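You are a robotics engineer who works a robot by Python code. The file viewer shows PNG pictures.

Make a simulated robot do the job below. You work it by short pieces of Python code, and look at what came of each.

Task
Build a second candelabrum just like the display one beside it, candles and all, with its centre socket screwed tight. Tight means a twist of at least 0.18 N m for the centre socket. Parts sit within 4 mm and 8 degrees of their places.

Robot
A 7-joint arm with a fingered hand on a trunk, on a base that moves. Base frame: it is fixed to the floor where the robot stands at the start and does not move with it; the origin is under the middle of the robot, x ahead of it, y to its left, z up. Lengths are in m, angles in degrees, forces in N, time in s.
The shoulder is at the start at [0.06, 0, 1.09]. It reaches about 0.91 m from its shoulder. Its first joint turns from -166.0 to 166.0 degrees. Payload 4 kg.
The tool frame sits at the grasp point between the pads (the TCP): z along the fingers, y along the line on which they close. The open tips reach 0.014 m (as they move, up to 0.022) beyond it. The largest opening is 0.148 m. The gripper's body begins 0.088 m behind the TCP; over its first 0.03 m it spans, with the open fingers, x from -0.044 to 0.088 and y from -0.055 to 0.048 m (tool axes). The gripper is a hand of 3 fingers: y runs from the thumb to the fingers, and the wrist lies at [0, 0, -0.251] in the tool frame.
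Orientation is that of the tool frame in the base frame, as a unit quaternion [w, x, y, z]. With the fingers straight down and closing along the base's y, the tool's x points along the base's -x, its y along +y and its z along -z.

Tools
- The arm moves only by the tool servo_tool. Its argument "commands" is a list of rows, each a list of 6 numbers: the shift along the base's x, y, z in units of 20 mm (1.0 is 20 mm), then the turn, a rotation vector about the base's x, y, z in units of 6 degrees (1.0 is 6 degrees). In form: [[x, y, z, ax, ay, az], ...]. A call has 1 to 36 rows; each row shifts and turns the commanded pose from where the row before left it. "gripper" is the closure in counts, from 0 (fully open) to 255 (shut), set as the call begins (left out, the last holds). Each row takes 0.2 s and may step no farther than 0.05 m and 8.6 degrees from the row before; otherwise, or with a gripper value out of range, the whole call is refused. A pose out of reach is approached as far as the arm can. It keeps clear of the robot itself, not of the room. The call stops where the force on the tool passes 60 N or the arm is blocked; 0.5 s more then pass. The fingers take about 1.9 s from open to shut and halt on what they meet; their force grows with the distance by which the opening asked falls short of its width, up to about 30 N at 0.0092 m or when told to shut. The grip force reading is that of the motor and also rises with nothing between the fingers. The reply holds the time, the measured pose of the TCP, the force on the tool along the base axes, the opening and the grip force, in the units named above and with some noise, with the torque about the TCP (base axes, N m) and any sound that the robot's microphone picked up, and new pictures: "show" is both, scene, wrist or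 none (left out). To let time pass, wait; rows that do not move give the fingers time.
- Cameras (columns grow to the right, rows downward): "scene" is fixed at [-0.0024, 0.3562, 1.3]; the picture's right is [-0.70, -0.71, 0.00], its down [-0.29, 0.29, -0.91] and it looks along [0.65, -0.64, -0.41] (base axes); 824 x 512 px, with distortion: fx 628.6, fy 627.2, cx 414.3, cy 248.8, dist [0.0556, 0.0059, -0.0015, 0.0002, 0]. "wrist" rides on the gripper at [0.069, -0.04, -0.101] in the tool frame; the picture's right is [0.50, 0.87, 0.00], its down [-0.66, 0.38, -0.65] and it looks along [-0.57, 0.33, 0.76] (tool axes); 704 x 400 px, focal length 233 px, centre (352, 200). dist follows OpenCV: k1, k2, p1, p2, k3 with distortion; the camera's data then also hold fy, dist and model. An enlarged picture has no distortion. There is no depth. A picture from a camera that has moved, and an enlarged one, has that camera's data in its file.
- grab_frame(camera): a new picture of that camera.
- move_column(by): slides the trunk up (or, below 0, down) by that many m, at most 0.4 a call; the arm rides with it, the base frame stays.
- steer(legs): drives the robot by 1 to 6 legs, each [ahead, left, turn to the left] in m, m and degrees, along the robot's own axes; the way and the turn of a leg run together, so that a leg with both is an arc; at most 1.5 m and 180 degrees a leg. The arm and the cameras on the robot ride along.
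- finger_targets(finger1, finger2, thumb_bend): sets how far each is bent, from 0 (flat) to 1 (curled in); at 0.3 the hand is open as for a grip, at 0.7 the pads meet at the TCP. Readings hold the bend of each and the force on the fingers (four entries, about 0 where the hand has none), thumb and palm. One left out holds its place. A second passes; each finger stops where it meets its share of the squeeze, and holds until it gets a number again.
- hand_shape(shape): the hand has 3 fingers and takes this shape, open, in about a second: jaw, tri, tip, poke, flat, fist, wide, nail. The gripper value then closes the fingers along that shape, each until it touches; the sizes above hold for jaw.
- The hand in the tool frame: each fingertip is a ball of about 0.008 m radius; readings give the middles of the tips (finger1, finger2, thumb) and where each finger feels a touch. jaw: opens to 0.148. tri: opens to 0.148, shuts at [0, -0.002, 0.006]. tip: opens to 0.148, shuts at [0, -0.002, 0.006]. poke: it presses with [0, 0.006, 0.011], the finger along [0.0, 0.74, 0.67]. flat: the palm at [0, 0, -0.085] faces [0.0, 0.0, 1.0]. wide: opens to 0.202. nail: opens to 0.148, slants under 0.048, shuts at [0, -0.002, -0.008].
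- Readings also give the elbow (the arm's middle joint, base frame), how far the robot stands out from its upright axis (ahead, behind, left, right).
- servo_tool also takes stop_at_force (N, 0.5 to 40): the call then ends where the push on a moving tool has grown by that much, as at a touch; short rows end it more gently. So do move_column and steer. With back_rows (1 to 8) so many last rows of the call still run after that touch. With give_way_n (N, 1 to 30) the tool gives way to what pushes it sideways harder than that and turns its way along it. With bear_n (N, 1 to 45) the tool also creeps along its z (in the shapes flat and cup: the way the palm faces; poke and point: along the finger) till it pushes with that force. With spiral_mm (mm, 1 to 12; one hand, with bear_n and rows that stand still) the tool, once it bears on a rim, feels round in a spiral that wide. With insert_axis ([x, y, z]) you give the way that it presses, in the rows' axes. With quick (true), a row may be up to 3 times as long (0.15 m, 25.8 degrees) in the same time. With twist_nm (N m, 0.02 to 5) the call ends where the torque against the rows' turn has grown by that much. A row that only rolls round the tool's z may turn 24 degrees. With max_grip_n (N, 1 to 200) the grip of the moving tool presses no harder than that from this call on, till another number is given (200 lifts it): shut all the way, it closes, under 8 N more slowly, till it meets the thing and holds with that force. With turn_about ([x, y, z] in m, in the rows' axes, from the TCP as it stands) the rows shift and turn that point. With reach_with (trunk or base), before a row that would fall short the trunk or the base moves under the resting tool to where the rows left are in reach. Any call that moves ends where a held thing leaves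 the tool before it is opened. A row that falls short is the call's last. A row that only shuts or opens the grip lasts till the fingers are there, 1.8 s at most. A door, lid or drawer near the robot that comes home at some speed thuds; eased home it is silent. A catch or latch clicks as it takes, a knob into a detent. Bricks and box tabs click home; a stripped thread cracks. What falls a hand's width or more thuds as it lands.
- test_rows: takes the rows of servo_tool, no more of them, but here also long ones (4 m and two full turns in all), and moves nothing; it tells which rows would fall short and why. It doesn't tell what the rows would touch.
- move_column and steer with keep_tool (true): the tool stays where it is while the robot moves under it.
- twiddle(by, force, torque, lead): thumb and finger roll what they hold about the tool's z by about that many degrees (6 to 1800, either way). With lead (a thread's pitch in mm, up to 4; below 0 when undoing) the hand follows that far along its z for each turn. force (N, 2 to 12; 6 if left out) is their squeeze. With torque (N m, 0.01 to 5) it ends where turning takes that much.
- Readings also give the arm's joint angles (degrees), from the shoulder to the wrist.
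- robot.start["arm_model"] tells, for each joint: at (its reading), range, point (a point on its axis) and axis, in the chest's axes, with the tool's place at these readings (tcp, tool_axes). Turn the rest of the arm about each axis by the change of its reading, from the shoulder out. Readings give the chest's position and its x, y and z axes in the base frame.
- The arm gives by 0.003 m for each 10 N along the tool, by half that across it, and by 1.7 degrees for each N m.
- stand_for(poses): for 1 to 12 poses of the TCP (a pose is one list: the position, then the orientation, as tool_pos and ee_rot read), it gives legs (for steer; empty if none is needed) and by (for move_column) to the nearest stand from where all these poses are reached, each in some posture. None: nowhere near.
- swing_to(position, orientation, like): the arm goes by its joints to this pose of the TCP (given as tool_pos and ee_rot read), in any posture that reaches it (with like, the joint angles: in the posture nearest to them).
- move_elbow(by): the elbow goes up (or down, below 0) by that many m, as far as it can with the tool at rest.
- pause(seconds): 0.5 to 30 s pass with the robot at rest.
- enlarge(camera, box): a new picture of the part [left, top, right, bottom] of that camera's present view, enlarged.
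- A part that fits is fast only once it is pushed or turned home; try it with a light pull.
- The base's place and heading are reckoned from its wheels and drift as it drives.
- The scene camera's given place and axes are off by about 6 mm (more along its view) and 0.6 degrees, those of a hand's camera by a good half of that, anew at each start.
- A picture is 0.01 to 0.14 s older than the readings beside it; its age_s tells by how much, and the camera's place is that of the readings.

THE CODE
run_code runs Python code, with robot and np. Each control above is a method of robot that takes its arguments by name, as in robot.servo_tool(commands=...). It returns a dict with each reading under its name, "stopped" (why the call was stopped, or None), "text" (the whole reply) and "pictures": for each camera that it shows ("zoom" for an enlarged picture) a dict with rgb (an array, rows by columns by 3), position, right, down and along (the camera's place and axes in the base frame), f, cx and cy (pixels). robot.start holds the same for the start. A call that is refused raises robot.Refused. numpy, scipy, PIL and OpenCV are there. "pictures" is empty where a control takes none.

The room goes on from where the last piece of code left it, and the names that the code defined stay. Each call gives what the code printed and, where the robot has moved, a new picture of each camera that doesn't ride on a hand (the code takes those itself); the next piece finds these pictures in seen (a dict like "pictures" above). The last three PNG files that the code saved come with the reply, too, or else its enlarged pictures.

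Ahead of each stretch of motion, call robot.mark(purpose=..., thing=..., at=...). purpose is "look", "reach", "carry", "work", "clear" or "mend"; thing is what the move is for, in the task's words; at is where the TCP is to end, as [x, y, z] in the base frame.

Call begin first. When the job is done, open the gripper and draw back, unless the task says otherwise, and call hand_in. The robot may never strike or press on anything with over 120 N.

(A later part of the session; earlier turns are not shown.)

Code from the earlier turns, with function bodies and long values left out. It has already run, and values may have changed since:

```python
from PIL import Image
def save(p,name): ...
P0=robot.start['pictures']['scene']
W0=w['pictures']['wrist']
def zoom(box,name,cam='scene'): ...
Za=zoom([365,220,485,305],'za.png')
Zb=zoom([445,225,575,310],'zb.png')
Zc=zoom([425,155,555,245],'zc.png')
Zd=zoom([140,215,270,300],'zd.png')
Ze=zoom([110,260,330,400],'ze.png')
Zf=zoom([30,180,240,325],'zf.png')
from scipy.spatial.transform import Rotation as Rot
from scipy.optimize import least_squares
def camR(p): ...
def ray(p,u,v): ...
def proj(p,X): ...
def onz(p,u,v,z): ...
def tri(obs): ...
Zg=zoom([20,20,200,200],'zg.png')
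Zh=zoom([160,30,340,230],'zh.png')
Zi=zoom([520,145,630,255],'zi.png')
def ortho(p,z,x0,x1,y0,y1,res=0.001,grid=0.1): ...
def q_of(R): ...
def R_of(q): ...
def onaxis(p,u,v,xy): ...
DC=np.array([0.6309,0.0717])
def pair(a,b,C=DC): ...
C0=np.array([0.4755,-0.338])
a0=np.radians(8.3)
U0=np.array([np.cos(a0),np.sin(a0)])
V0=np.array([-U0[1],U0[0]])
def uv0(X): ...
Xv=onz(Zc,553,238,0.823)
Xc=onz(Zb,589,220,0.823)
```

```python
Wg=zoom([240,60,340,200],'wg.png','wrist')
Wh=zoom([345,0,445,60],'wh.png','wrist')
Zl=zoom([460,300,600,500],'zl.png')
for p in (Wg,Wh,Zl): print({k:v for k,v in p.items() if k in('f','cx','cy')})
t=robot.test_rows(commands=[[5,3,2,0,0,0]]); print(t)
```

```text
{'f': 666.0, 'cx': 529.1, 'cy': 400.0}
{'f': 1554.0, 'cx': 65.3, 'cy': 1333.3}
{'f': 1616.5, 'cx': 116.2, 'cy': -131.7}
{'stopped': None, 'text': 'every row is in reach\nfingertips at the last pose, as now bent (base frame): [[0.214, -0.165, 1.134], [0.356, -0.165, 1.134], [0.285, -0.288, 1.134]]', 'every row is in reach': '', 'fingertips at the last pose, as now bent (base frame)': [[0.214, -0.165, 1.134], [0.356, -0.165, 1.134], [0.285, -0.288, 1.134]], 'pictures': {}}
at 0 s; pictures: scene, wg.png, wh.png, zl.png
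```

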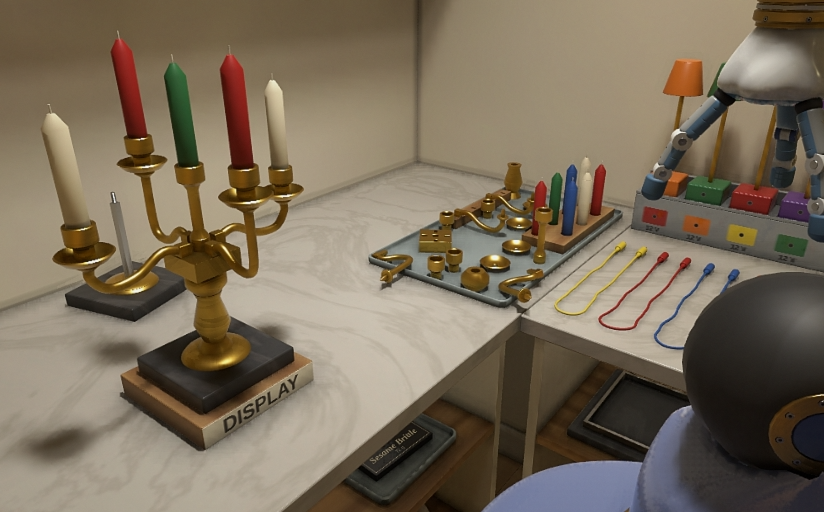

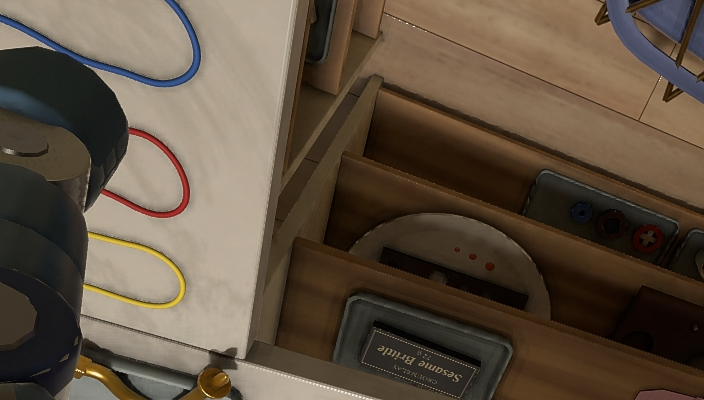

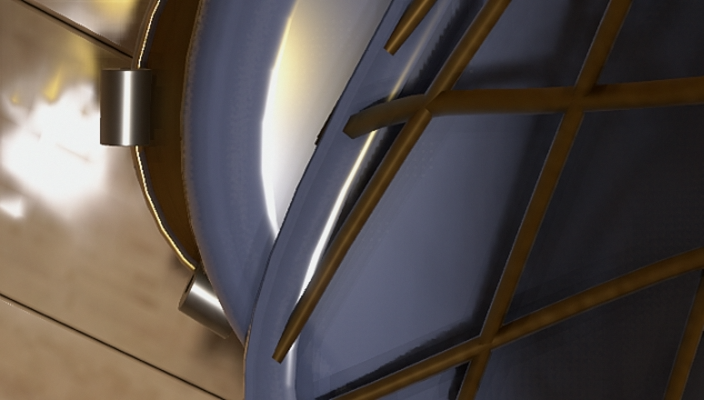

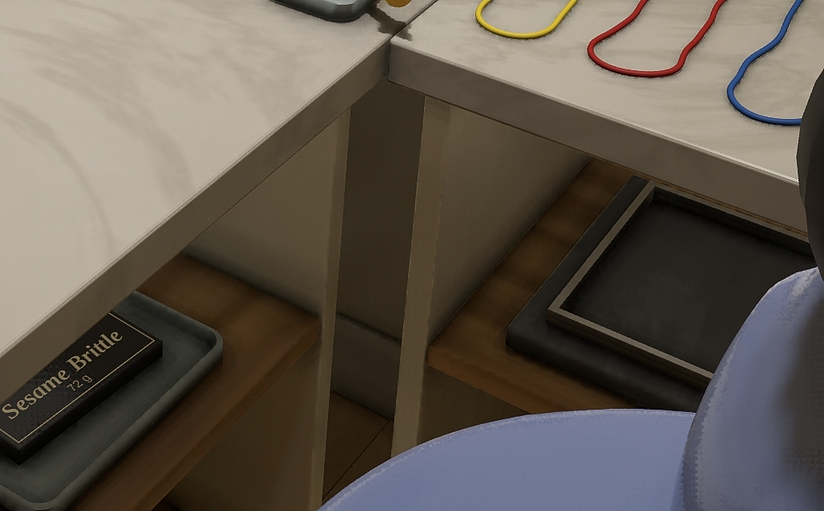

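```python
X=tri([(Zl,391,38),(Wg,246,360)]); print('corner',X); C0=X[0][:2].copy()
X=tri([(Zl,322,318),(Wg,294,237)]); print('shelf',X,uv0(X[0]))
for n,o in dict(mainpanel=(Wg,383,79),mainpanel2=(Wg,374,74),sidepanel=(Wg,383,34),floorline=(Wg,700,205)).items(): print(n,onz(*o,0.0),uv0(onz(*o,0.0)))
print('edge',[uv0(onz(Wg,*p,0.82)) for p in [(299,0),(430,398)]],[uv0(onz(P0,*p,0.82)) for p in [(290,511),(680,375)]],[uv0(onz(W0,*p,0.82)) for p in [(480,246),(279,0)]])
for z in (0.05,0.08,0.12,0.16,0.2):
    print(z,[onz(Wh,*p,z)[:2].round(3) for p in [(101,70),(101,144),(150,70),(179,305),(222,337),(200,272)]])
AM=robot.start['arm_model']
AX=np.array(AM['axis']);AX/=np.linalg.norm(AX,axis=1)[:,None];PT=np.array(AM['point']);Q0=np.array(AM['at']);RG=np.array(AM['range'])
T0=np.eye(4);T0[:3,:3]=np.array(AM['tool_axes']).T;T0[:3,3]=AM['tcp']
def rotm(a,t):
    K=np.array([[0,-a[2],a[1]],[a[2],0,-a[0]],[-a[1],a[0],0]]); return np.eye(3)+np.sin(t)*K+(1-np.cos(t))*K@K
def fk(q,chest=None):
    T=np.eye(4) if chest is None else chest.copy(); pts=[];axs=[]
    for i in range(7):
        pts.append(T[:3,:3]@PT[i]+T[:3,3]); axs.append(T[:3,:3]@AX[i])
        R=rotm(AX[i],np.radians(q[i]-Q0[i])); E=np.eye(4);E[:3,:3]=R;E[:3,3]=PT[i]-R@PT[i]; T=T@E
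    return T@T0,np.array(pts),np.array(axs)
T,p,a=fk(np.zeros(7)); print(T,p,a,sep='\n')
```

```text
corner (array([ 0.4726, -0.3361,  0.8216]), [0.001, 0.001])
shelf (array([ 0.52  , -0.354 ,  0.5754]), [0.0036, 0.0036]) [ 0.044 -0.025]
mainpanel [ 0.5219 -0.3561  0.    ] [ 0.046 -0.027]
mainpanel2 [ 0.5221 -0.3721  0.    ] [ 0.044 -0.043]
sidepanel [ 0.4582 -0.3817  0.    ] [-0.021 -0.043]
floorline [0.4293 0.251  0.    ] [0.042 0.587]
edge [array([-0.243, -0.001]), array([-0.014,  0.133])] [array([-0.   ,  0.464]), array([-0.231,  0.01 ])] [array([-0.017,  0.574]), array([-0.313, -0.003])]
0.05 [array([ 0.137, -0.27 ]), array([ 0.166, -0.253]), array([ 0.123, -0.246]), array([ 0.211, -0.17 ]), array([ 0.211, -0.137]), array([ 0.19 , -0.168])]
0.08 [array([ 0.137, -0.271]), array([ 0.165, -0.254]), array([ 0.123, -0.248]), array([ 0.208, -0.173]), array([ 0.209, -0.142]), array([ 0.188, -0.172])]
0.12 [array([ 0.136, -0.273]), array([ 0.163, -0.256]), array([ 0.123, -0.25 ]), array([ 0.205, -0.178]), array([ 0.206, -0.147]), array([ 0.185, -0.176])]
0.16 [array([ 0.135, -0.274]), array([ 0.162, -0.258]), array([ 0.123, -0.252]), array([ 0.202, -0.183]), array([ 0.202, -0.153]), array([ 0.183, -0.181])]
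0.2 [array([ 0.135, -0.275]), array([ 0.16, -0.26]), array([ 0.122, -0.254]), array([ 0.198, -0.188]), array([ 0.199, -0.159]), array([ 0.18 , -0.186])]
[[ 0.0002 -1.      0.0002  0.0603]
 [ 1.      0.0002  0.0001  0.0002]
 [-0.0001  0.0002  1.      0.9109]
 [ 0.      0.      0.      1.    ]]
[[ 0.0601  0.     -0.1617]
 [ 0.0601  0.      0.0002]
 [ 0.0601  0.0001  0.1012]
 [ 0.0967  0.0001  0.3368]
 [ 0.0602  0.0001  0.4403]
 [ 0.0602  0.0001  0.6602]
 [ 0.0603  0.0001  0.7302]]
[[-0.0001  0.     -1.    ]
 [-0.      1.     -0.0001]
 [ 0.0002  0.0001  1.    ]
 [ 0.0001  1.     -0.0001]
 [ 0.0002  0.0001  1.    ]
 [ 0.0002  1.     -0.0001]
 [ 0.0002  0.0001  1.    ]]
at 0 s; pictures: none, as the robot has not moved
```

```python
r=robot.grab_frame(camera='wrist'); print({k:v for k,v in r.items() if k!='pictures'})
FR=dict(C=np.array([0.4726,-0.3361]),a=np.radians(8.2))
def W(u,v,z):
    a=FR['a']; return np.array([FR['C'][0]+u*np.cos(a)-v*np.sin(a),FR['C'][1]+u*np.sin(a)+v*np.cos(a),z])
def UV(X):
    a=FR['a']; d=np.array(X[:2])-FR['C']; o=[d[0]*np.cos(a)+d[1]*np.sin(a),-d[0]*np.sin(a)+d[1]*np.cos(a)]
    return np.array(o+list(X[2:3]))
def Rz(d): return rotm([0,0,1],np.radians(d))
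def ori(theta,phi,roll=0):
    "fingers lean theta from straight down, pointing towards azimuth phi (counter frame); roll 0 = tool x on the far/upper side; roll turns x anticlockwise seen from above"
    R=np.array([[1,0,0],[0,-1,0],[0,0,-1.]])
    return Rz(phi+np.degrees(FR['a']))@rotm([0,1,0],-np.radians(theta))@Rz(roll)@R
def chestT(x,y,h,z):
    T=np.eye(4);T[:3,:3]=Rz(h);T[:3,3]=[x,y,z];return T
def chest_of(r):
    T=np.eye(4);T[:3,:3]=np.array(r['chest axes']).T;T[:3,3]=r['chest position'];return T
def ik(p,R,q,ch,n=60,null=None):
    q=np.array(q,float)
    for it in range(n):
        T,pts,axs=fk(q,ch)
        e=np.r_[p-T[:3,3],0.3*Rot.from_matrix(R@T[:3,:3].T).as_rotvec()]
        if np.linalg.norm(e)<2e-5: break
        J=np.vstack([np.cross(axs,T[:3,3]-pts).T,0.3*axs.T])
        free=np.ones(7,bool)
        for k in range(3):
            Jf=J*free; dq=Jf.T@np.linalg.solve(Jf@Jf.T+1e-4*np.eye(6),e)
            qn=q+np.degrees(dq); bad=((qn<RG[:,0])&(q<=RG[:,0]+1e-6)|(qn>RG[:,1])&(q>=RG[:,1]-1e-6))&free
            if not bad.any(): break
            free&=~bad
        s=min(1,0.25/max(np.abs(dq).max(),1e-9)); q=np.clip(q+np.degrees(dq)*s,RG[:,0],RG[:,1])
    return q,np.linalg.norm(e)
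def segd(p1,q1,p2,q2):
    d1=q1-p1;d2=q2-p2;r=p1-p2;a=d1@d1;e=d2@d2;f=d2@r;c=d1@r;b=d1@d2;den=a*e-b*b
    s=np.clip((b*f-c*e)/den,0,1) if den>1e-12 else 0.
    t=(b*s+f)/e if e>1e-12 else 0.
    if t<0 or t>1 or e<=1e-12:
        t=np.clip(t,0,1); s=np.clip((b*t-c)/a,0,1) if a>1e-12 else 0.
    return np.linalg.norm(p1+d1*s-p2-d2*t)
def handcaps(T,rt=0.04):
    f=lambda v:T[:3,:3]@np.array(v)+T[:3,3]
    c=[('wrist',f([0,0,-0.251]),f([0,0,-0.15]),0.048),('palm',f([0,0,-0.125]),f([0,0,-0.12]),0.05),('cam',f([0.04,-0.023,-0.125]),f([0.074,-0.043,-0.11]),0.02)]
    for n,d in (('f1',(0.866,0.5)),('f2',(-0.866,0.5)),('th',(0,-1))):
        k=f([d[0]*0.04,d[1]*0.04,-0.09]); m=f([d[0]*(0.032+0.5*rt),d[1]*(0.032+0.5*rt),-0.035]); t=f([d[0]*rt,d[1]*rt,0.008])
        c+=[(n+'p',k,m,0.012),(n,m,t,0.010)]
    return c
def armcaps(q,ch,rt=0.04):
    T,p,a=fk(q,ch); return [('upper',p[1],p[3],0.06),('fore',p[3],p[5],0.052)]+handcaps(T,rt)
def candel(name,c,z0,ztop=True):
    o=[(name+'stem',W(*c,z0),W(*c,z0+0.36),0.015),(name+'hub',W(*c,z0+0.1),W(*c,z0+0.12),0.042)]
    for du,dv,zp,zt in ((0.092,0,0.222,0.355),(-0.092,0,0.222,0.355),(0,0.121,0.176,0.31),(0,-0.121,0.176,0.31)):
        e=(c[0]+du,c[1]+dv)
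        o+=[(name+'candle',W(*e,z0+0.11),W(*e,z0+zt),0.012),(name+'pan',W(*e,z0+zp),W(*e,z0+zp+0.001),0.028),(name+'arm',W(*c,z0+0.14),W(*e,z0+0.11),0.012)]
    return o
DISP=UV(np.r_[DC,0])[:2]; print(DISP)
def clear(caps,obs):
    return min((round(segd(a,b,c,d)-r-s,4),n,m) for n,a,b,r in caps for m,c,d,s in obs)
OBS=candel('D',DISP,0.87)
def postures(p,R,ch,n=40,seed=0):
    rng=np.random.default_rng(seed); out=[]
    for i in range(n):
        q,e=ik(p,R,rng.uniform(RG[:,0]*0.8,RG[:,1]*0.8),ch,80)
        if e<1e-3: out.append(q)
    return out
cen=W(-0.282,0.235,0); CH1=chestT(cen[0],cen[1],-90+8.2,1.09); print(cen)
for th,ph in ((70,45),(70,35),(60,45),(80,50)):
    p=W(0.521,0.315,0.945);R=ori(th,ph); print('--',th,ph)
    for q in sorted(postures(p,R,CH1,24),key=lambda q:q[2])[:24:2]:
        print(q.round(0),UV(fk(q,CH1)[1][3]).round(3),clear(armcaps(q,CH1),OBS))
```

```text
{'stopped': None, 'text': 'taken', 'taken': ''}
[0.2148 0.3811]
[ 0.16   -0.1437  0.    ]
-- 70 45
[ 111.  -84. -122.   44.   16.   26.    3.] [0.044 0.085 1.106] (np.float64(0.0576), 'fore', 'Dpan')
[-68.  86.  64.  44.   7.  26.   8.] [0.043 0.081 1.099] (np.float64(0.0587), 'fore', 'Dpan')
[-67.  89.  73.  44. -10.  26.  16.] [0.042 0.076 1.085] (np.float64(0.0602), 'fore', 'Dpan')
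[-67. 101. 105.  44. -60.  34.  37.] [0.037 0.077 1.033] (np.float64(0.0603), 'fore', 'Dpan')
[ 74. -84. 122.  44. -42. -63. 171.] [0.05  0.237 1.106] (np.float64(-0.0082), 'fore', 'Dpan')
[ 76. -81. 130.  44. 131.  61. -12.] [0.051 0.229 1.117] (np.float64(-0.0027), 'fore', 'Dpan')
[ 81. -77. 147.  44. 117.  56. -16.] [0.052 0.209 1.135] (np.float64(0.0093), 'fore', 'Dpan')
-- 70 35
[ 107.  -73. -140.   58.   74.   15.  -34.] [0.04  0.099 1.16 ] (np.float64(0.0297), 'fore', 'Dpan')
[ -73.   73.   39.   58. -105.  -16.  145.] [0.041 0.1   1.161] (np.float64(0.0294), 'fore', 'Dpan')
[ -73.   73.   40.   58. -105.  -16.  145.] [0.041 0.099 1.16 ] (np.float64(0.0295), 'fore', 'Dpan')
[-65.  82.  63.  58.   5.   7.  15.] [0.037 0.064 1.118] (np.float64(0.0364), 'fore', 'Dpan')
[-62.  95.  87.  58. -76.  16.  72.] [0.031 0.05  1.06 ] (np.float64(0.0392), 'fore', 'Dpan')
[ 65. -82. 118.  58. 145.  58. -10.] [0.035 0.289 1.121] (np.float64(-0.0383), 'fore', 'Dpan')
[ 67. -79. 126.  58. 140.  55. -14.] [0.037 0.28  1.136] (np.float64(-0.0321), 'fore', 'Dpan')
[ 74. -71. 147.  58. 127.  48. -23.] [0.04  0.244 1.168] (np.float64(-0.0135), 'fore', 'Dpan')
-- 60 45
[ 101.  -77. -145.   36. -154.  -35. -166.] [0.05  0.13  1.136] (np.float64(0.0445), 'fore', 'Dpan')
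[ 107.  -84. -115.   36.  -17.   34.   31.] [0.049 0.107 1.11 ] (np.float64(0.0491), 'fore', 'Dpan')
[-88.  74.   4.  36.  64.  42.   3.] [0.051 0.164 1.148] (np.float64(0.0334), 'fore', 'Dcandle')
[-76.  79.  45.  36.  11.  34.  19.] [0.05  0.12  1.129] (np.float64(0.0467), 'fore', 'Dpan')
[-71.  89.  82.  36. -40.  37.  39.] [0.048 0.101 1.09 ] (np.float64(0.0492), 'fore', 'Dpan')
[ -72.   98.  109.   36.  107.  -44. -133.] [0.047 0.104 1.057] (np.float64(0.0452), 'fore', 'Dpan')
[ 77. -81. 126.  36. 117.  59.   3.] [0.052 0.222 1.121] (np.float64(0.004), 'fore', 'Dcandle')
[ 81. -77. 146.  36. 100.  53.   0.] [0.052 0.205 1.137] (np.float64(0.0128), 'fore', 'Dcandle')
-- 80 50
[ -79.   85.   27.   32. -110.  -46.  157.] [0.053 0.124 1.089] (np.float64(0.0555), 'fore', 'Dpan')
[-70.  96.  79.  32.   4.  37.  -5.] [0.044 0.093 1.047] (np.float64(0.0719), 'fore', 'Dpan')
[-72. 108. 121.  32. -51.  42.  12.] [0.038 0.103 1.007] (np.float64(0.0725), 'fore', 'Dpan')
[-72. 108. 124.  32. -54.  43.  13.] [0.038 0.105 1.004] (np.float64(0.0721), 'fore', 'Dpan')
at 0 s; pictures: none, as the robot has not moved
```

```python
from scipy.spatial.transform import Slerp
# nominal wrist camera in the tool frame (from the start readings)
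XC=np.eye(4); XC[:3,:3]=T0[:3,:3].T@camR(W0).T; XC[:3,3]=[0.069,-0.04,-0.101]
u_,_,vt_=np.linalg.svd(XC[:3,:3]); XC[:3,:3]=u_@vt_
def camT(p):
    T=np.eye(4); u_,_,vt_=np.linalg.svd(camR(p).T); T[:3,:3]=u_@vt_; T[:3,3]=p['position']; return T
def toolT(p): return camT(p)@np.linalg.inv(XC)
LOG=[]; S=dict(r=robot.start)
def now():
    p=robot.grab_frame(camera='wrist')['pictures']['wrist']; T=toolT(p); return T[:3,3].copy(),T[:3,:3].copy()
def plan(p0,R0,wps,acc=0.45):
    "wps: (p,R,speed,blend radius); returns poses every 0.2 s"
    K=0.25/np.radians(40)
    P=[np.array(p0,float)]+[np.array(w[0],float) for w in wps]; Rs=[R0]+[w[1] for w in wps]
    sp=[w[2] if len(w)>2 else 0.22 for w in wps]; bl=[w[3] if len(w)>3 else 0.03 for w in wps]
    L=[max(np.linalg.norm(P[i+1]-P[i]),K*Rot.from_matrix(Rs[i+1]@Rs[i].T).magnitude(),1e-5) for i in range(len(wps))]
    cum=np.r_[0,np.cumsum(L)]; sl=Slerp(cum,Rot.from_matrix(np.array(Rs))); P=np.array(P)
    lin=lambda s:np.array([np.interp(s,cum,P[:,k]) for k in range(3)])
    def at(s):
        s=min(max(s,0),cum[-1])
        for i in range(1,len(cum)-1):
            b=min(bl[i-1],L[i-1]*0.5,L[i]*0.5)
            if b>1e-5 and abs(s-cum[i])<b:
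                t=(s-cum[i]+b)/(2*b); Rm=sl(cum[i]); ra=(sl(cum[i]-b)*Rm.inv()).as_rotvec(); rb=(sl(min(cum[i]+b,cum[-1]))*Rm.inv()).as_rotvec()
                return (1-t)**2*lin(cum[i]-b)+2*t*(1-t)*P[i]+t*t*lin(cum[i]+b),(Rot.from_rotvec((1-t)**2*ra+t*t*rb)*Rm).as_matrix()
        return lin(s),sl(s).as_matrix()
    n=600; s=np.linspace(0,cum[-1],n); ds=s[1]
    v=np.array([sp[min(np.searchsorted(cum,x,side='right')-1,len(sp)-1)] for x in s],float); v[0]=min(v[0],0.03); v[-1]=min(v[-1],0.015)
    for i in range(1,n): v[i]=min(v[i],np.sqrt(v[i-1]**2+2*acc*ds))
    for i in range(n-2,-1,-1): v[i]=min(v[i],np.sqrt(v[i+1]**2+2*acc*ds))
    t=np.r_[0,np.cumsum(2*ds/(v[1:]+v[:-1]))]; N=max(1,int(np.ceil(t[-1]/0.2-1e-6)))
    return [at(np.interp(t[-1]*k/N,t,s)) for k in range(1,N+1)]
def torows(p0,R0,poses):
    rows=[]
    for p,R in poses:
        rows.append([float(x) for x in np.r_[(p-p0)/0.02,np.degrees(Rot.from_matrix(R@R0.T).as_rotvec())/6]]); p0,R0=p,R
    return rows
def dry(wps,obs=None,rt=0.04,q=None,ch=None,start=None,verbose=True):
    p0,R0=start or now(); poses=plan(p0,R0,wps); q=np.array(S['r']['joint angles']) if q is None else q; ch=chest_of(S['r']) if ch is None else ch
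    worst=(9,);em=0;qs=[]
    for p,R in poses:
        q,e=ik(p,R,q,ch); em=max(em,e); qs.append(q); worst=min(worst,clear(armcaps(q,ch,rt),OBS if obs is None else obs))
    qs=np.array(qs)
    if verbose:
        print('rows',len(poses),'ikerr %.4f'%em,'clear',worst,'\n q_end',q.round(0),'elbow',UV(fk(q,ch)[1][3]).round(3),'limit margin',np.minimum(qs-RG[:,0],RG[:,1]-qs).min(0).round(0))
        if start is None and len(poses)<=36: print(' test:',robot.test_rows(commands=torows(p0,R0,poses))['text'].split('fingertips')[0].strip())
    return q
def rep(r,full=False):
    S['r']=r; p,R=now(); LOG.append((r,p,R))
    print('t',r['time_s'],'stop',r['stopped'],'| uv',UV(p).round(4),'F',r['force'],'T',r['wrist_torque'],'gap',r['finger_gap'],'grip',r['grip_force'],'ff',r['finger forces'],'\n  q',r['joint angles'],'elbow',UV(r['elbow']).round(3),'chest z',r['chest position'][2],'tips',r['fingertips'])
    known={'stopped','time_s','tool_pos','ee_rot','force','wrist_torque','finger_gap','grip_force','shape','bend','finger forces','fingertips','joint angles','elbow','trunk travel left (down, up)','robot x, y, heading','stands out','chest position','chest axes','pictures','text'}
    ex={k:v for k,v in r.items() if k not in known}
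    if ex: print('  extra',ex)
    if full: print(r['text'])
    return r
def go(wps,hold=0,**kw):
    p0,R0=now(); poses=plan(p0,R0,wps); rows=torows(p0,R0,poses)+[[0]*6]*hold
    while rows:
        r=robot.servo_tool(commands=rows[:36],**kw); rows=rows[36:]
        if r['stopped']: break
    rep(r); p,R=now(); print('  err mm',((p-poses[-1][0])*1000).round(1),'deg',np.degrees(Rot.from_matrix(R@poses[-1][1].T).as_rotvec()).round(2))
    return r
RF=ori(70,37)
wp=[(W(0.17,0.07,1.04),RF)]
q=dry(wp)
# posture after driving under the resting tool
for k in np.linspace(0,1,20):
    ch=chestT(cen[0]*k,cen[1]*k,-81.8*k,1.09); q,e=ik(wp[0][0],RF,q,ch)
print(q.round(0),e,UV(fk(q,ch)[1][3]))
q=dry([(W(0.44,0.254,0.975),RF),(W(0.521,0.315,0.945),RF)],q=q,ch=ch,start=wp[0])
Zm=zoom([80,185,150,285],'zm.png')
```

```text
rows 23 ikerr 0.0000 clear (np.float64(0.1282), 'th', 'Dpan') 
 q_end [-105.  -65. -122.   72.   24.   57.  -11.] elbow [-0.29   0.084  1.213] limit margin [ 59.  19.  25.  28. 128.  22.  65.]
 test: every row is in reach
[-164.  -78.  -90.  127.  -31.   20.   37.] 0.0053852771527016985 [-0.3377 -0.1517  1.1603]
rows 12 ikerr 0.4278 clear (np.float64(0.0991), 'th', 'Dpan') 
 q_end [-164.  -84. -100.  139. -117.    1.  112.] elbow [-0.34  -0.157  1.119] limit margin [ 0.  0. 47.  8. 47. 97. 60.]
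at 0 s; pictures: scene, zm.png
```

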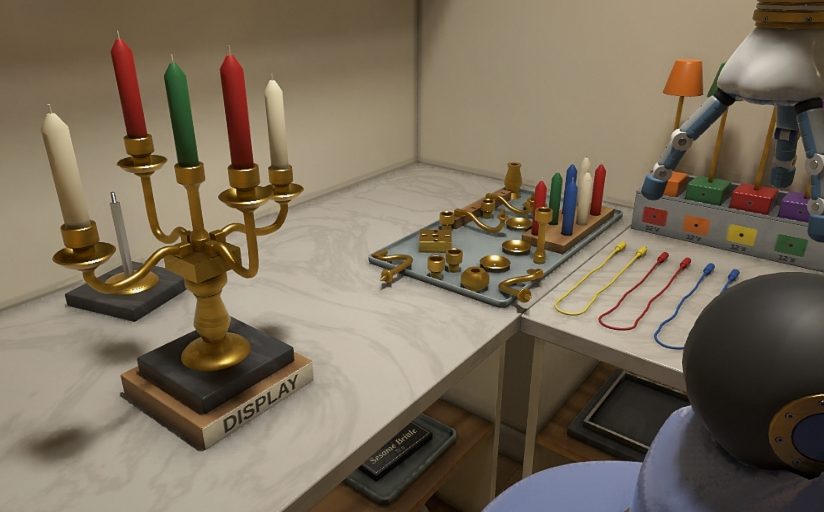

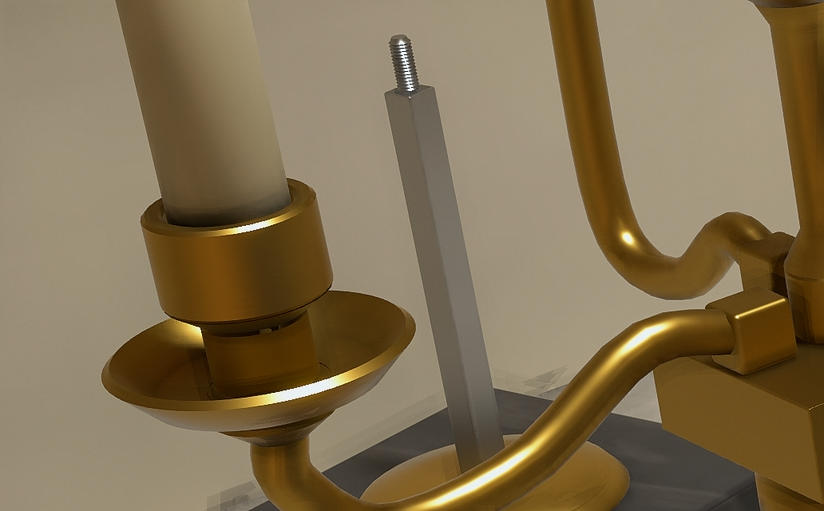

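```python
def leg(x0,y0,h0,x1,y1,h1):
    d=Rz(-h0)[:2,:2]@np.array([x1-x0,y1-y0]); t=np.radians(h1-h0)
    V=np.eye(2) if abs(t)<1e-6 else np.array([[np.sin(t),np.cos(t)-1],[1-np.cos(t),np.sin(t)]])/t
    a=np.linalg.solve(V,d); return [float(a[0]),float(a[1]),float(h1-h0)]
c1=W(-0.375,0.36,0)
L1=leg(0,0,0,c1[0],c1[1],-37); print(L1,c1)
hp=c1+Rz(-37)@np.array([0.185,-0.266,1.1])
robot.mark(purpose='reach',thing='candelabrum base',at=[float(x) for x in hp])
r=robot.steer(legs=[L1]); rep(r,True)
print({k:v for k,v in r['pictures']['scene'].items() if k!='rgb'})
W1=robot.grab_frame(camera='wrist')['pictures']['wrist']; save(W1,'w1.png')
```

```text
[0.059075902835909466, -0.015929677554319396, -37.0] [ 0.0501 -0.0333  0.    ]
t 2.1 stop None | uv [-0.4355  0.0403  1.1013] F [0.0, 0.2, -0.8] T [0.01, -0.01, 0.01] gap 0.148 grip 0.1 ff [0.1, 0.1, 0.0, 0.0, 0.0, 0.0] 
  q [-30.5, -44.3, -61.0, 120.0, -37.7, 86.3, -108.8] elbow [-0.555  0.345  1.342] chest z 1.0884 tips [[0.0714, 0.0407, 0.0057], [-0.0715, 0.0411, 0.0061], [-0.0004, -0.0815, 0.006]]
time_s: 2.1
tool_pos: [0.036, -0.3583, 1.0995]
ee_rot: [-0.001, 0.321, 0.947, 0.0]
force: [0.0, 0.2, -0.8]
wrist_torque: [0.01, -0.01, 0.01]
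finger_gap: 0.148
grip_force: 0.1
shape: jaw
bend: [0.3, 0.3, 0.3]
finger forces: [0.1, 0.1, 0.0, 0.0, 0.0, 0.0]
fingertips: [[0.0714, 0.0407, 0.0057], [-0.0715, 0.0411, 0.0061], [-0.0004, -0.0815, 0.006]]
joint angles: [-30.5, -44.3, -61.0, 120.0, -37.7, 86.3, -108.8]
elbow: [-0.1263, -0.0737, 1.3423]
trunk travel left (down, up): [-0.525, 0.065]
robot x, y, heading: [0.048, -0.0318, -37.6]
stands out: [0.267, 0.334, 0.31, 0.357]
chest position: [0.0507, -0.0342, 1.0884]
chest axes: [[0.7944, -0.6074, -0.0001], [0.6074, 0.7944, 0.0002], [-0.0001, -0.0002, 1.0]]
{'position': array([-0.0024,  0.3562,  1.3   ]), 'right': array([-0.7003, -0.7139,  0.    ]), 'down': array([-0.2915,  0.2859, -0.9128]), 'along': array([ 0.6517, -0.6392, -0.4083]), 'f': 628.6, 'cx': 414.3, 'cy': 248.8, 'fy': 627.2, 'dist': array([ 0.0556,  0.0059, -0.0015,  0.0002,  0.    ]), 'model': 'radial', 'age_s': 0.037}
at 2 s; pictures: scene, w1.png
```

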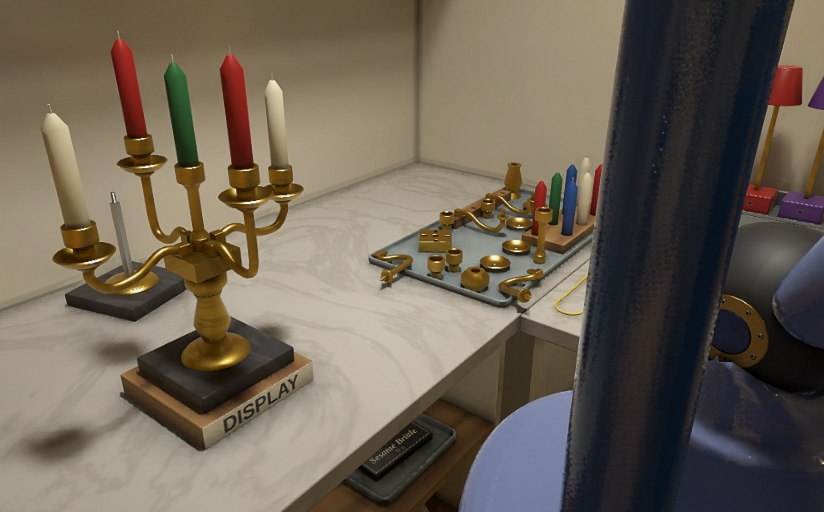

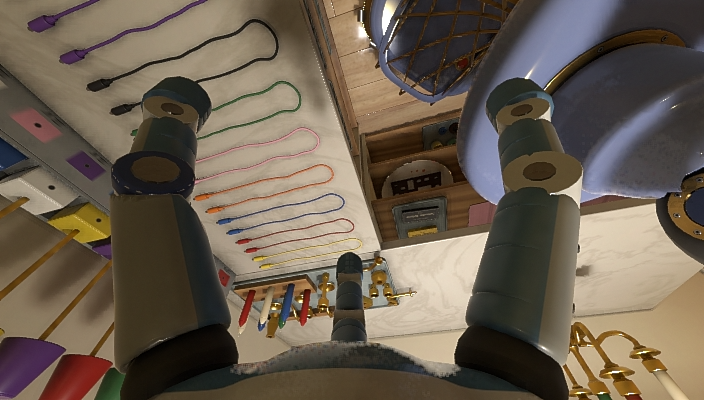

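```python
P1=seen['scene']
for p in [(628,0),(594,255),(560,511),(795,0),(735,255),(677,511)]:
    o,d=ray(P1,*p); print(p,np.degrees(np.arctan2(d[1],d[0])).round(2),np.degrees(np.arcsin(d[2])).round(1))
Wi=zoom([280,0,500,140],'wi.png','wrist')
Zn=zoom([440,200,824,512],'zn.png')
Image.fromarray(ortho(W1,0.0,-0.4,0.7,-0.7,0.5,0.0012)).save('o4.png')
```

```text
(628, 0) -61.77 -2.7
(594, 255) -61.83 -23.7
(560, 511) -61.56 -45.3
(795, 0) -73.23 -2.7
(735, 255) -73.4 -21.9
(677, 511) -73.29 -42.6
at 2 s; pictures: wi.png, zn.png, o4.png
```

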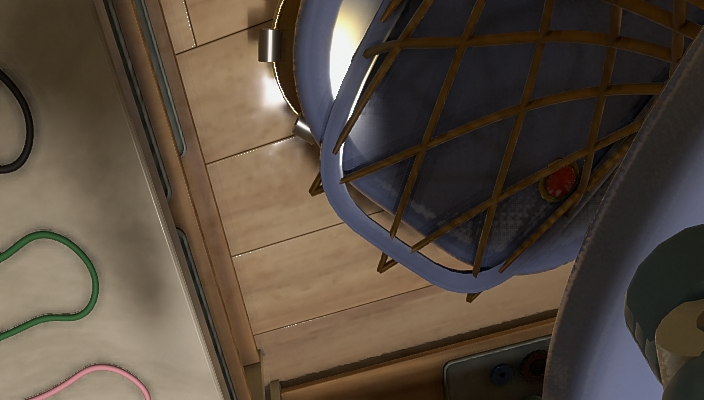

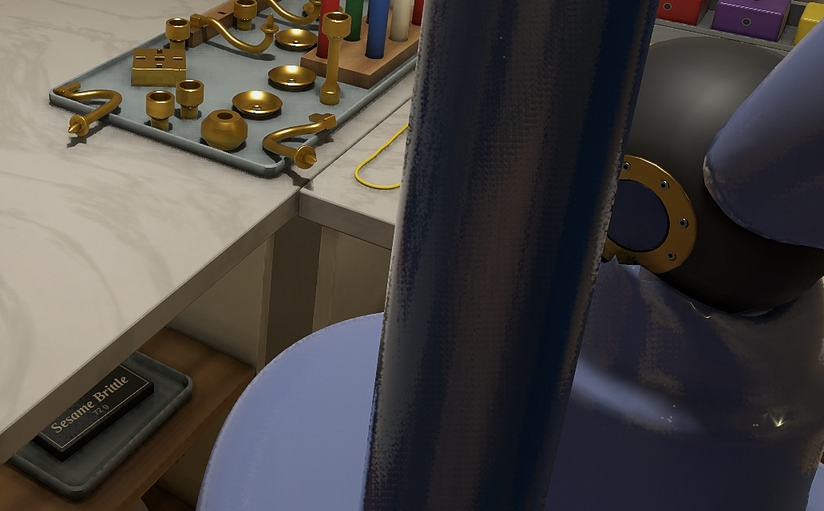

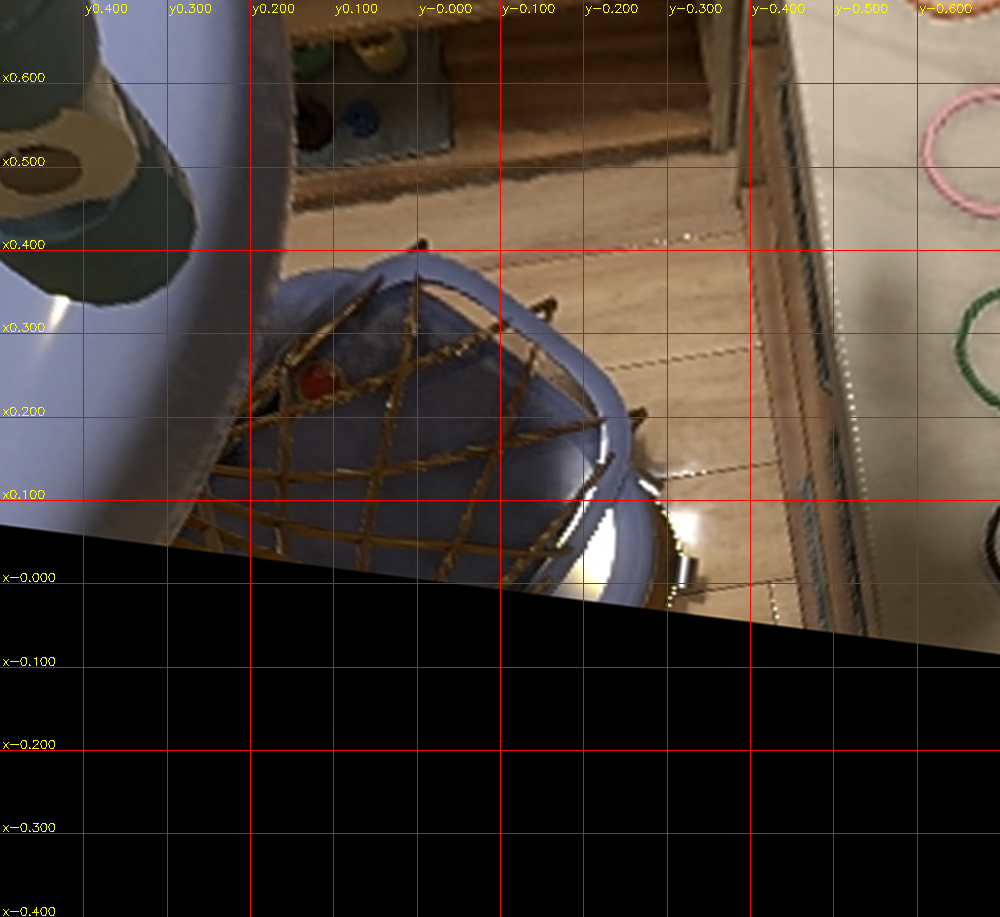

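```python
CH0=chest_of(robot.start); CHa=chest_of(S['r'])
pts=[(P0,CH0,[(640,462),(600,461),(565,464),(520,479),(495,497),(483,511)]),(P1,CHa,[(565,392),(520,406),(487,438),(468,480),(462,511)]),(W0,CH0,[(457,150),(462,110),(480,62),(505,22),(522,0),(463,190),(474,213)])]
def f(x):
    o=[]
    for p,ch,l in pts:
        for u,v in l:
            X=np.linalg.inv(ch)@np.r_[onz(p,u,v,x[2]),1]; o.append(np.hypot(X[0]-x[0],X[1]-x[1])-x[3])
    return o
r=least_squares(f,[0.05,0,0.88,0.18]); print(r.x,r.fun.round(3))
for z in (0.85,0.88,0.92):
  print(z,[ (np.linalg.inv(ch)@np.r_[onz(p,u,v,z),1])[:2].round(3).tolist() for p,ch,l in pts for u,v in l])
Wj=zoom([540,130,704,330],'wj.png','wrist')
print(robot.start['text'])
```

```text
[0.064  0.0261 0.8902 0.1749] [-0.008 -0.007 -0.004 -0.001 -0.002 -0.003  0.006  0.006 -0.002 -0.007 -0.006 -0.01  -0.007  0.001  0.007  0.01   0.002  0.026]
0.85 [[0.19, -0.145], [0.218, -0.118], [0.239, -0.089], [0.258, -0.041], [0.26, -0.006], [0.258, 0.014], [0.294, 0.031], [0.275, 0.09], [0.229, 0.139], [0.173, 0.17], [0.137, 0.183], [0.195, -0.056], [0.144, -0.1], [0.087, -0.127], [0.043, -0.136], [0.02, -0.136], [0.251, 0.019], [0.283, 0.087]]
0.88 [[0.177, -0.112], [0.203, -0.086], [0.223, -0.059], [0.241, -0.015], [0.243, 0.018], [0.24, 0.037], [0.256, 0.048], [0.238, 0.103], [0.195, 0.148], [0.143, 0.177], [0.11, 0.189], [0.189, -0.077], [0.141, -0.117], [0.089, -0.143], [0.049, -0.15], [0.028, -0.151], [0.24, -0.008], [0.269, 0.054]]
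0.92 [[0.16, -0.067], [0.183, -0.044], [0.202, -0.02], [0.217, 0.021], [0.22, 0.05], [0.217, 0.067], [0.205, 0.07], [0.189, 0.119], [0.15, 0.16], [0.103, 0.187], [0.073, 0.198], [0.18, -0.105], [0.138, -0.141], [0.093, -0.163], [0.057, -0.169], [0.039, -0.17], [0.225, -0.045], [0.25, 0.009]]
time_s: 0.0
tool_pos: [0.1843, -0.266, 1.0995]
ee_rot: [0.0, 0.001, 1.0, -0.001]
force: [0.1, -1.1, 0.3]
wrist_torque: [-0.02, -0.02, 0.02]
finger_gap: 0.148
grip_force: 0.2
shape: jaw
bend: [0.3, 0.3, 0.3]
finger forces: [0.1, 0.0, 0.0, 0.0, 0.0, 0.0]
fingertips: [[0.0714, 0.0407, 0.0057], [-0.0715, 0.0411, 0.0061], [-0.0004, -0.0815, 0.006]]
joint angles: [-30.5, -44.3, -61.0, 120.0, -37.8, 86.3, -108.8]
elbow: [-0.1154, -0.1413, 1.3435]
trunk travel left (down, up): [-0.525, 0.065]
robot x, y, heading: [-0.0008, 0.0041, 0.0]
stands out: [0.267, 0.285, 0.31, 0.357]
chest position: [0.0001, 0.0, 1.0902]
chest axes: [[1.0, 0.0, 0.0001], [0.0, 1.0, 0.0], [-0.0001, 0.0, 1.0]]
at 2 s; pictures: wj.png
```

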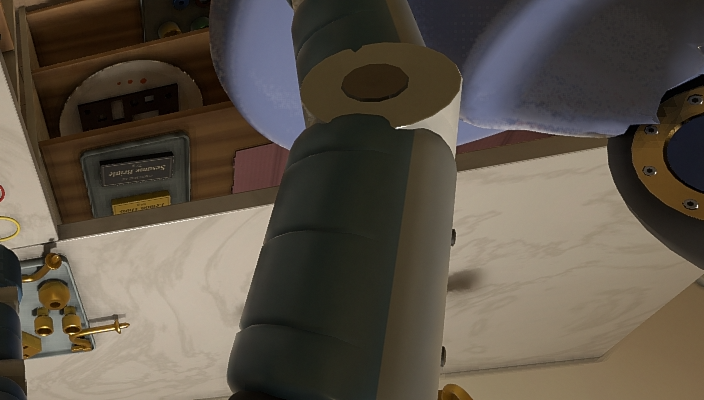

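```python
def family(p,R,ch,q0=None,steps=(-60,-40,-20,0,20,40,60,80,100)):
    "normal-branch postures by q3"
    out=[]
    for q3 in steps:
        def f(x):
            q=np.r_[x[:2],q3,x[2:]]; T=fk(q,ch)[0]; return np.r_[T[:3,3]-p,0.3*Rot.from_matrix(R@T[:3,:3].T).as_rotvec()]
        best=None
        w=np.linalg.inv(ch)@np.r_[p-R[:,2]*0.251,1]; az=-np.degrees(np.arctan2(w[1],w[0]-0.06))
        for s5,s6,s7 in ((0,60,0),(0,60,90),(0,60,-90),(70,60,0),(-70,60,0),(0,-40,0)):
            idx=[0,1,3,4,5,6]
            r=least_squares(f,np.clip([az+q3*0.5,45,70,s5,s6,s7],RG[idx,0]+1,RG[idx,1]-1),bounds=(RG[idx,0]+np.array([0,84,10,0,0,0]),RG[idx,1]),x_scale=50,max_nfev=60)
            if r.cost<1e-7:
                q=np.r_[r.x[:2],q3,r.x[2:]]
                if best is None or abs(q[4])<abs(best[4])-1: best=q
                if abs(q[4])<90: break
        if best is not None: out.append(best)
    return out
cen=W(-0.252,0.275,0); CH1=chestT(cen[0],cen[1],-20,1.09); print(cen,UV(fk(Q0,CH1)[1][1]))
for th,ph in ((70,45),(70,37),(60,45)):
    p=W(0.521,0.315,0.945);R=ori(th,ph); print('--',th,ph)
    for q in family(p,R,CH1,steps=(0,30,60,90)): print(q.round(0),UV(fk(q,CH1)[1][3]).round(3),clear(armcaps(q,CH1),OBS))
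    p=W(0.085,0.125,0.945);R=ori(th,ph-15); print(' place')
    for q in family(p,R,CH1,steps=(0,30,60,90)): print(q.round(0),UV(fk(q,CH1)[1][3]).round(3),clear(armcaps(q,CH1),OBS))
```

```text
[ 0.184  -0.0999  0.    ] [-0.199   0.2466  1.0902]
-- 70 45
[-18.  59.   0.  76. -80. -51. 138.] [0.103 0.193 1.233] (np.float64(0.0215), 'fore', 'Dcandle')
[ -0.  63.  30.  76.  79.  35. -42.] [0.088 0.117 1.215] (np.float64(0.0597), 'fore', 'Dpan')
[ 14.  76.  60.  76.  33.  19. -18.] [0.069 0.049 1.152] (np.float64(0.0726), 'fore', 'Dpan')
[ 19.  98.  90.  76. -57.  24.  47.] [0.054 0.025 1.046] (np.float64(0.0765), 'fore', 'Dpan')
 place
[ 43.  33.   0. 147.  78.  70. -89.] [-0.132  0.045  1.354] (np.float64(0.1519), 'f1', 'Dpan')
[ 72.  37.  30. 147.  71.  53. -84.] [-0.223  0.018  1.339] (np.float64(0.1519), 'f1', 'Dpan')
[100.  59.  60. 147.  44.  27. -59.] [-0.359 -0.005  1.25 ] (np.float64(0.1519), 'f1', 'Dpan')
-- 70 37
[-20.  55.   0.  84. -67. -46. 130.] [0.096 0.206 1.251] (np.float64(0.0059), 'fore', 'Dcandle')
[ -1.  60.  30.  84. -80. -29. 122.] [0.082 0.123 1.232] (np.float64(0.0386), 'fore', 'Dpan')
[ 14.  74.  60.  84.  74.   8. -55.] [0.064 0.047 1.164] (np.float64(0.0495), 'fore', 'Dpan')
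[ 21.  98.  90.  84.  88. -19. -97.] [0.047 0.019 1.041] (np.float64(0.0531), 'fore', 'Dpan')
 place
-- 60 45
[-20.  56.   0.  73.  85.  44. -27.] [0.098 0.202 1.247] (np.float64(0.0108), 'fore', 'Dcandle')
[ -3.  60.  30.  73.  58.  30. -19.] [0.086 0.13  1.231] (np.float64(0.0507), 'fore', 'Dcandle')
[11. 72. 60. 73. -1. 20. 19.] [0.074 0.066 1.174] (np.float64(0.0729), 'fore', 'Dpan')
[ 16.  92.  90.  73. -66.  33.  59.] [0.067 0.037 1.076] (np.float64(0.0715), 'fore', 'Dpan')
 place
at 2 s; pictures: none, as the robot has not moved
```

```python
cen=W(-0.305,0.29,0); CH1=chestT(cen[0],cen[1],-20,1.09); print(cen,UV(fk(Q0,CH1)[1][1]))
RF=ori(66,42)
for nm,p,R in (('stage',W(0.25,0.09,1.03),RF),('pick',W(0.521,0.315,0.945),RF),('place',W(0.095,0.12,0.945),ori(66,27))):
    print(nm)
    for q in family(p,R,CH1,steps=(0,30,45,60,75)): print(q.round(0),UV(fk(q,CH1)[1][3]).round(3),clear(armcaps(q,CH1),OBS))
qs=family(W(0.25,0.09,1.03),RF,CH1,steps=(45,))[0]
for k in np.linspace(0,1,11):
    q=Q0+(qs-Q0)*k; T,p,a=fk(q,CH1); print(UV(T[:3,3]).round(3),UV(p[3]).round(3),clear(armcaps(q,CH1,0.08),OBS))
```

```text
[ 0.1294 -0.0926  0.    ] [-0.252   0.2616  1.0902]
stage
[ 16.  34.   0. 103.  76.  70. -45.] [-0.095  0.108  1.347] (np.float64(0.0995), 'th', 'Dpan')
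[ 39.  38.  30. 103.  62.  57. -39.] [-0.145  0.055  1.336] (np.float64(0.0995), 'th', 'Dpan')
[ 49.  43.  45. 103.  52.  49. -33.] [-0.173  0.023  1.318] (np.float64(0.0995), 'th', 'Dpan')
[ 58.  52.  60. 103.  36.  41. -22.] [-0.204 -0.012  1.284] (np.float64(0.0995), 'th', 'Dpan')
[ 65.  65.  75. 103.   7.  36.   0.] [-0.232 -0.048  1.225] (np.float64(0.0995), 'th', 'Dpan')
pick
[-19.  66.   0.  58.  88.  46. -24.] [0.065 0.209 1.196] (np.float64(0.0107), 'fore', 'Dcandle')
[ -5.  69.  30.  58.  59.  32. -18.] [0.055 0.15  1.181] (np.float64(0.037), 'fore', 'Dpan')
[ 1. 73. 45. 58. 38. 27. -8.] [0.049 0.124 1.162] (np.float64(0.0424), 'fore', 'Dpan')
[ 6. 79. 60. 58.  9. 24.  8.] [0.043 0.102 1.135] (np.float64(0.0463), 'fore', 'Dpan')
[  9.  87.  75.  58. -24.  25.  28.] [0.038 0.088 1.101] (np.float64(0.0482), 'fore', 'Dpan')
place
[ 32.  30.   0. 141.  90.  66. -81.] [-0.15   0.087  1.362] (np.float64(0.1482), 'th', 'Darm')
[ 60.  35.  30. 141.  84.  50. -80.] [-0.225  0.045  1.349] (np.float64(0.1482), 'th', 'Darm')
[ 73.  41.  45. 141.  79.  39. -78.] [-0.274  0.021  1.327] (np.float64(0.1482), 'th', 'Darm')
[ 86.  53.  60. 141.  67.  24. -69.] [-0.338 -0.007  1.277] (np.float64(0.1482), 'th', 'Darm')
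[ 97.  77.  75. 141. -28.  12.  20.] [-0.412 -0.029  1.157] (np.float64(0.1482), 'th', 'Darm')
[-0.268 -0.032  1.101] [-0.473  0.221  1.343] (np.float64(0.3055), 'upper', 'Dpan')
[-0.223 -0.022  1.141] [-0.431  0.251  1.378] (np.float64(0.3055), 'upper', 'Dpan')
[-0.166 -0.01   1.159] [-0.381  0.269  1.403] (np.float64(0.3055), 'upper', 'Dpan')
[-0.104  0.002  1.155] [-0.327  0.272  1.42 ] (np.float64(0.3054), 'upper', 'Dpan')
[-0.042  0.015  1.132] [-0.275  0.261  1.428] (np.float64(0.2774), 'f1', 'Dpan')
[0.016 0.03  1.095] [-0.229  0.237  1.427] (np.float64(0.2078), 'f1', 'Dpan')
[0.069 0.048 1.055] [-0.192  0.203  1.418] (np.float64(0.1461), 'f1', 'Dpan')
[0.118 0.069 1.02 ] [-0.167  0.16   1.402] (np.float64(0.1002), 'f1', 'Dpan')
[0.165 0.089 1.002] [-0.155  0.114  1.379] (np.float64(0.084), 'f1', 'Dpan')
[0.21  0.099 1.004] [-0.157  0.067  1.35 ] (np.float64(0.1066), 'th', 'Dpan')
[0.25 0.09 1.03] [-0.173  0.023  1.318] (np.float64(0.0702), 'th', 'Dpan')
at 2 s; pictures: none, as the robot has not moved
```

```python
ch=chest_of(S['r']); h=np.degrees(np.arctan2(ch[1,0],ch[0,0]))
L2=leg(ch[0,3],ch[1,3],h,cen[0],cen[1],-20); print(L2)
robot.mark(purpose='reach',thing='candelabrum base',at=[float(x) for x in cen+Rz(-20)@np.array([0.185,-0.266,1.1])])
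r=robot.steer(legs=[L2]); rep(r); print(r['stands out'],r['robot x, y, heading'],r['chest position'])
P2=r['pictures']['scene']
W2=robot.grab_frame(camera='wrist')['pictures']['wrist']; save(W2,'w2.png')
Image.fromarray(ortho(W2,0.0,-0.4,0.7,-0.7,0.5,0.0015)).save('o4.png')
```

```text
[0.09739584816283653, -0.013474116688857497, 17.401608484536737]
t 3.5 stop None | uv [-0.2693 -0.0326  1.1007] F [-0.2, -0.5, -0.1] T [-0.02, 0.01, 0.01] gap 0.148 grip 0.0 ff [0.0, 0.0, 0.0, 0.0, 0.1, 0.0] 
  q [-30.6, -44.3, -61.0, 120.0, -37.8, 86.3, -108.8] elbow [-0.473  0.22   1.341] chest z 1.0902 tips [[0.0714, 0.0407, 0.0057], [-0.0715, 0.0411, 0.0061], [-0.0004, -0.0815, 0.006]]
[0.267, 0.332, 0.318, 0.357] [0.1296, -0.093, -20.2] [0.1301, -0.0928, 1.0902]
at 4 s; pictures: scene, w2.png, o4.png
```

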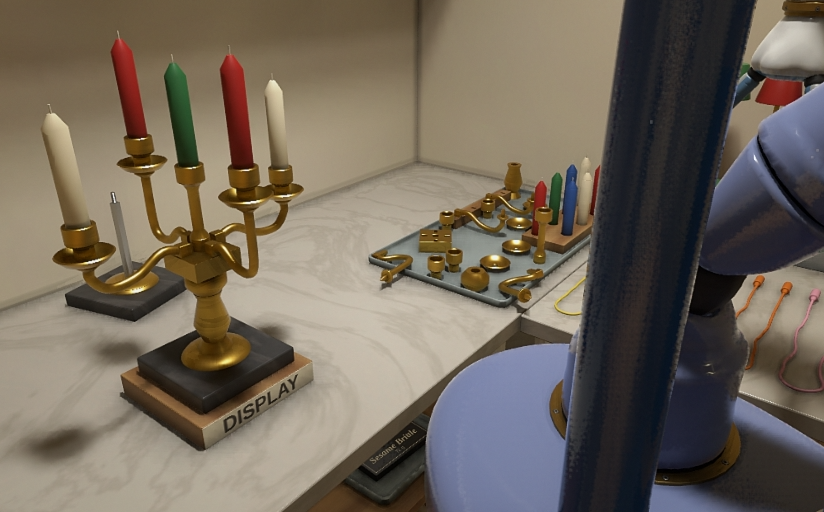

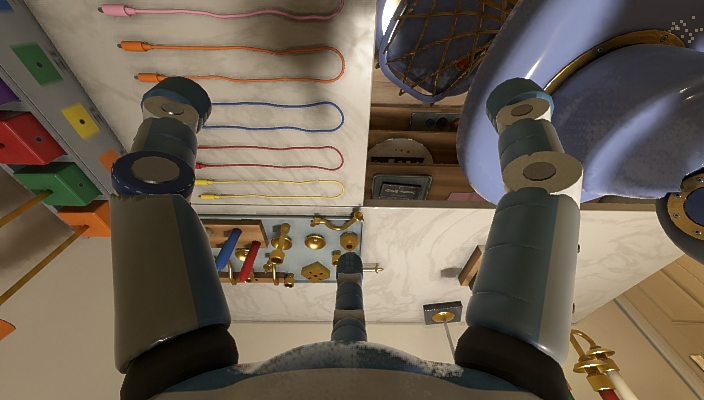

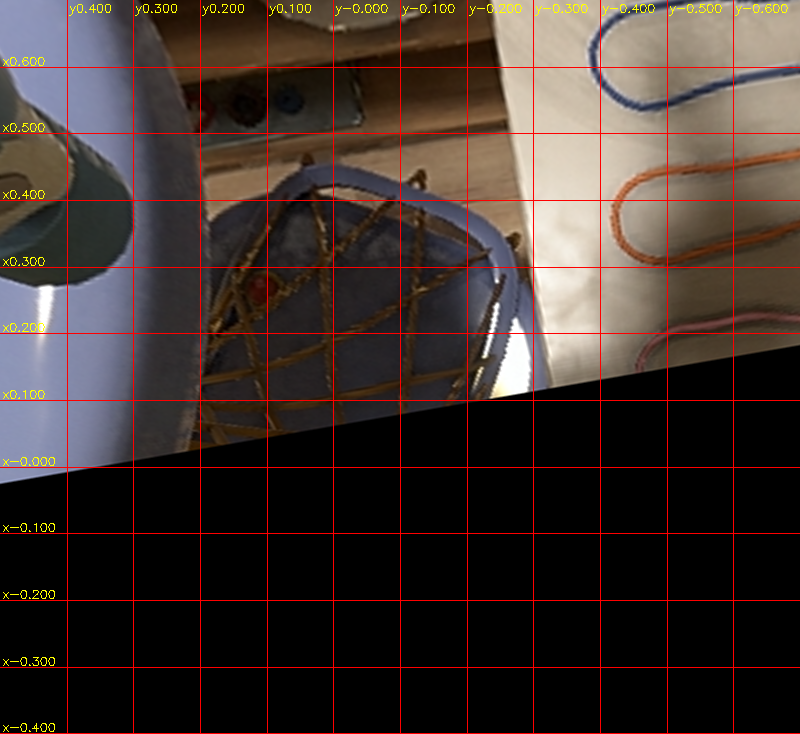

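```python
ch=chest_of(S['r'])
pst=W(0.25,0.085,1.03)
qs=family(pst,RF,ch,steps=(55,))[0]; print(qs)
robot.mark(purpose='reach',thing='candelabrum base',at=[float(x) for x in W(0.521,0.315,0.945)])
r=robot.swing_to(position=[float(x) for x in pst],orientation=[float(x) for x in q_of(RF)],like=[float(x) for x in qs]); rep(r); print(r['stands out'],r['tool_pos'],now()[0],pst)
W3=robot.grab_frame(camera='wrist')['pictures']['wrist']; save(W3,'w3.png')
print(fk(r['joint angles'],chest_of(r))[0][:3,3])
```

```text
[ 55.5768  48.9848  55.     102.8405  41.2255  44.4333 -25.6816]
t 6.8 stop None | uv [0.2501 0.0848 1.0299] F [0.2, -0.7, -0.7] T [-0.03, 0.0, 0.0] gap 0.148 grip 0.1 ff [0.0, 0.0, 0.0, 0.1, 0.1, 0.1] 
  q [54.9, 48.7, 54.3, 102.3, 41.6, 45.1, -25.7] elbow [-0.192 -0.003  1.298] chest z 1.0903 tips [[0.0714, 0.0407, 0.0057], [-0.0715, 0.0411, 0.0061], [-0.0004, -0.0815, 0.006]]
[0.649, 0.332, 0.318, 0.301] [0.7075, -0.2175, 1.0294] [ 0.7081 -0.2165  1.0299] [ 0.7079 -0.2163  1.03  ]
[ 0.7095 -0.2172  1.0307]
at 7 s; pictures: scene, w3.png
```

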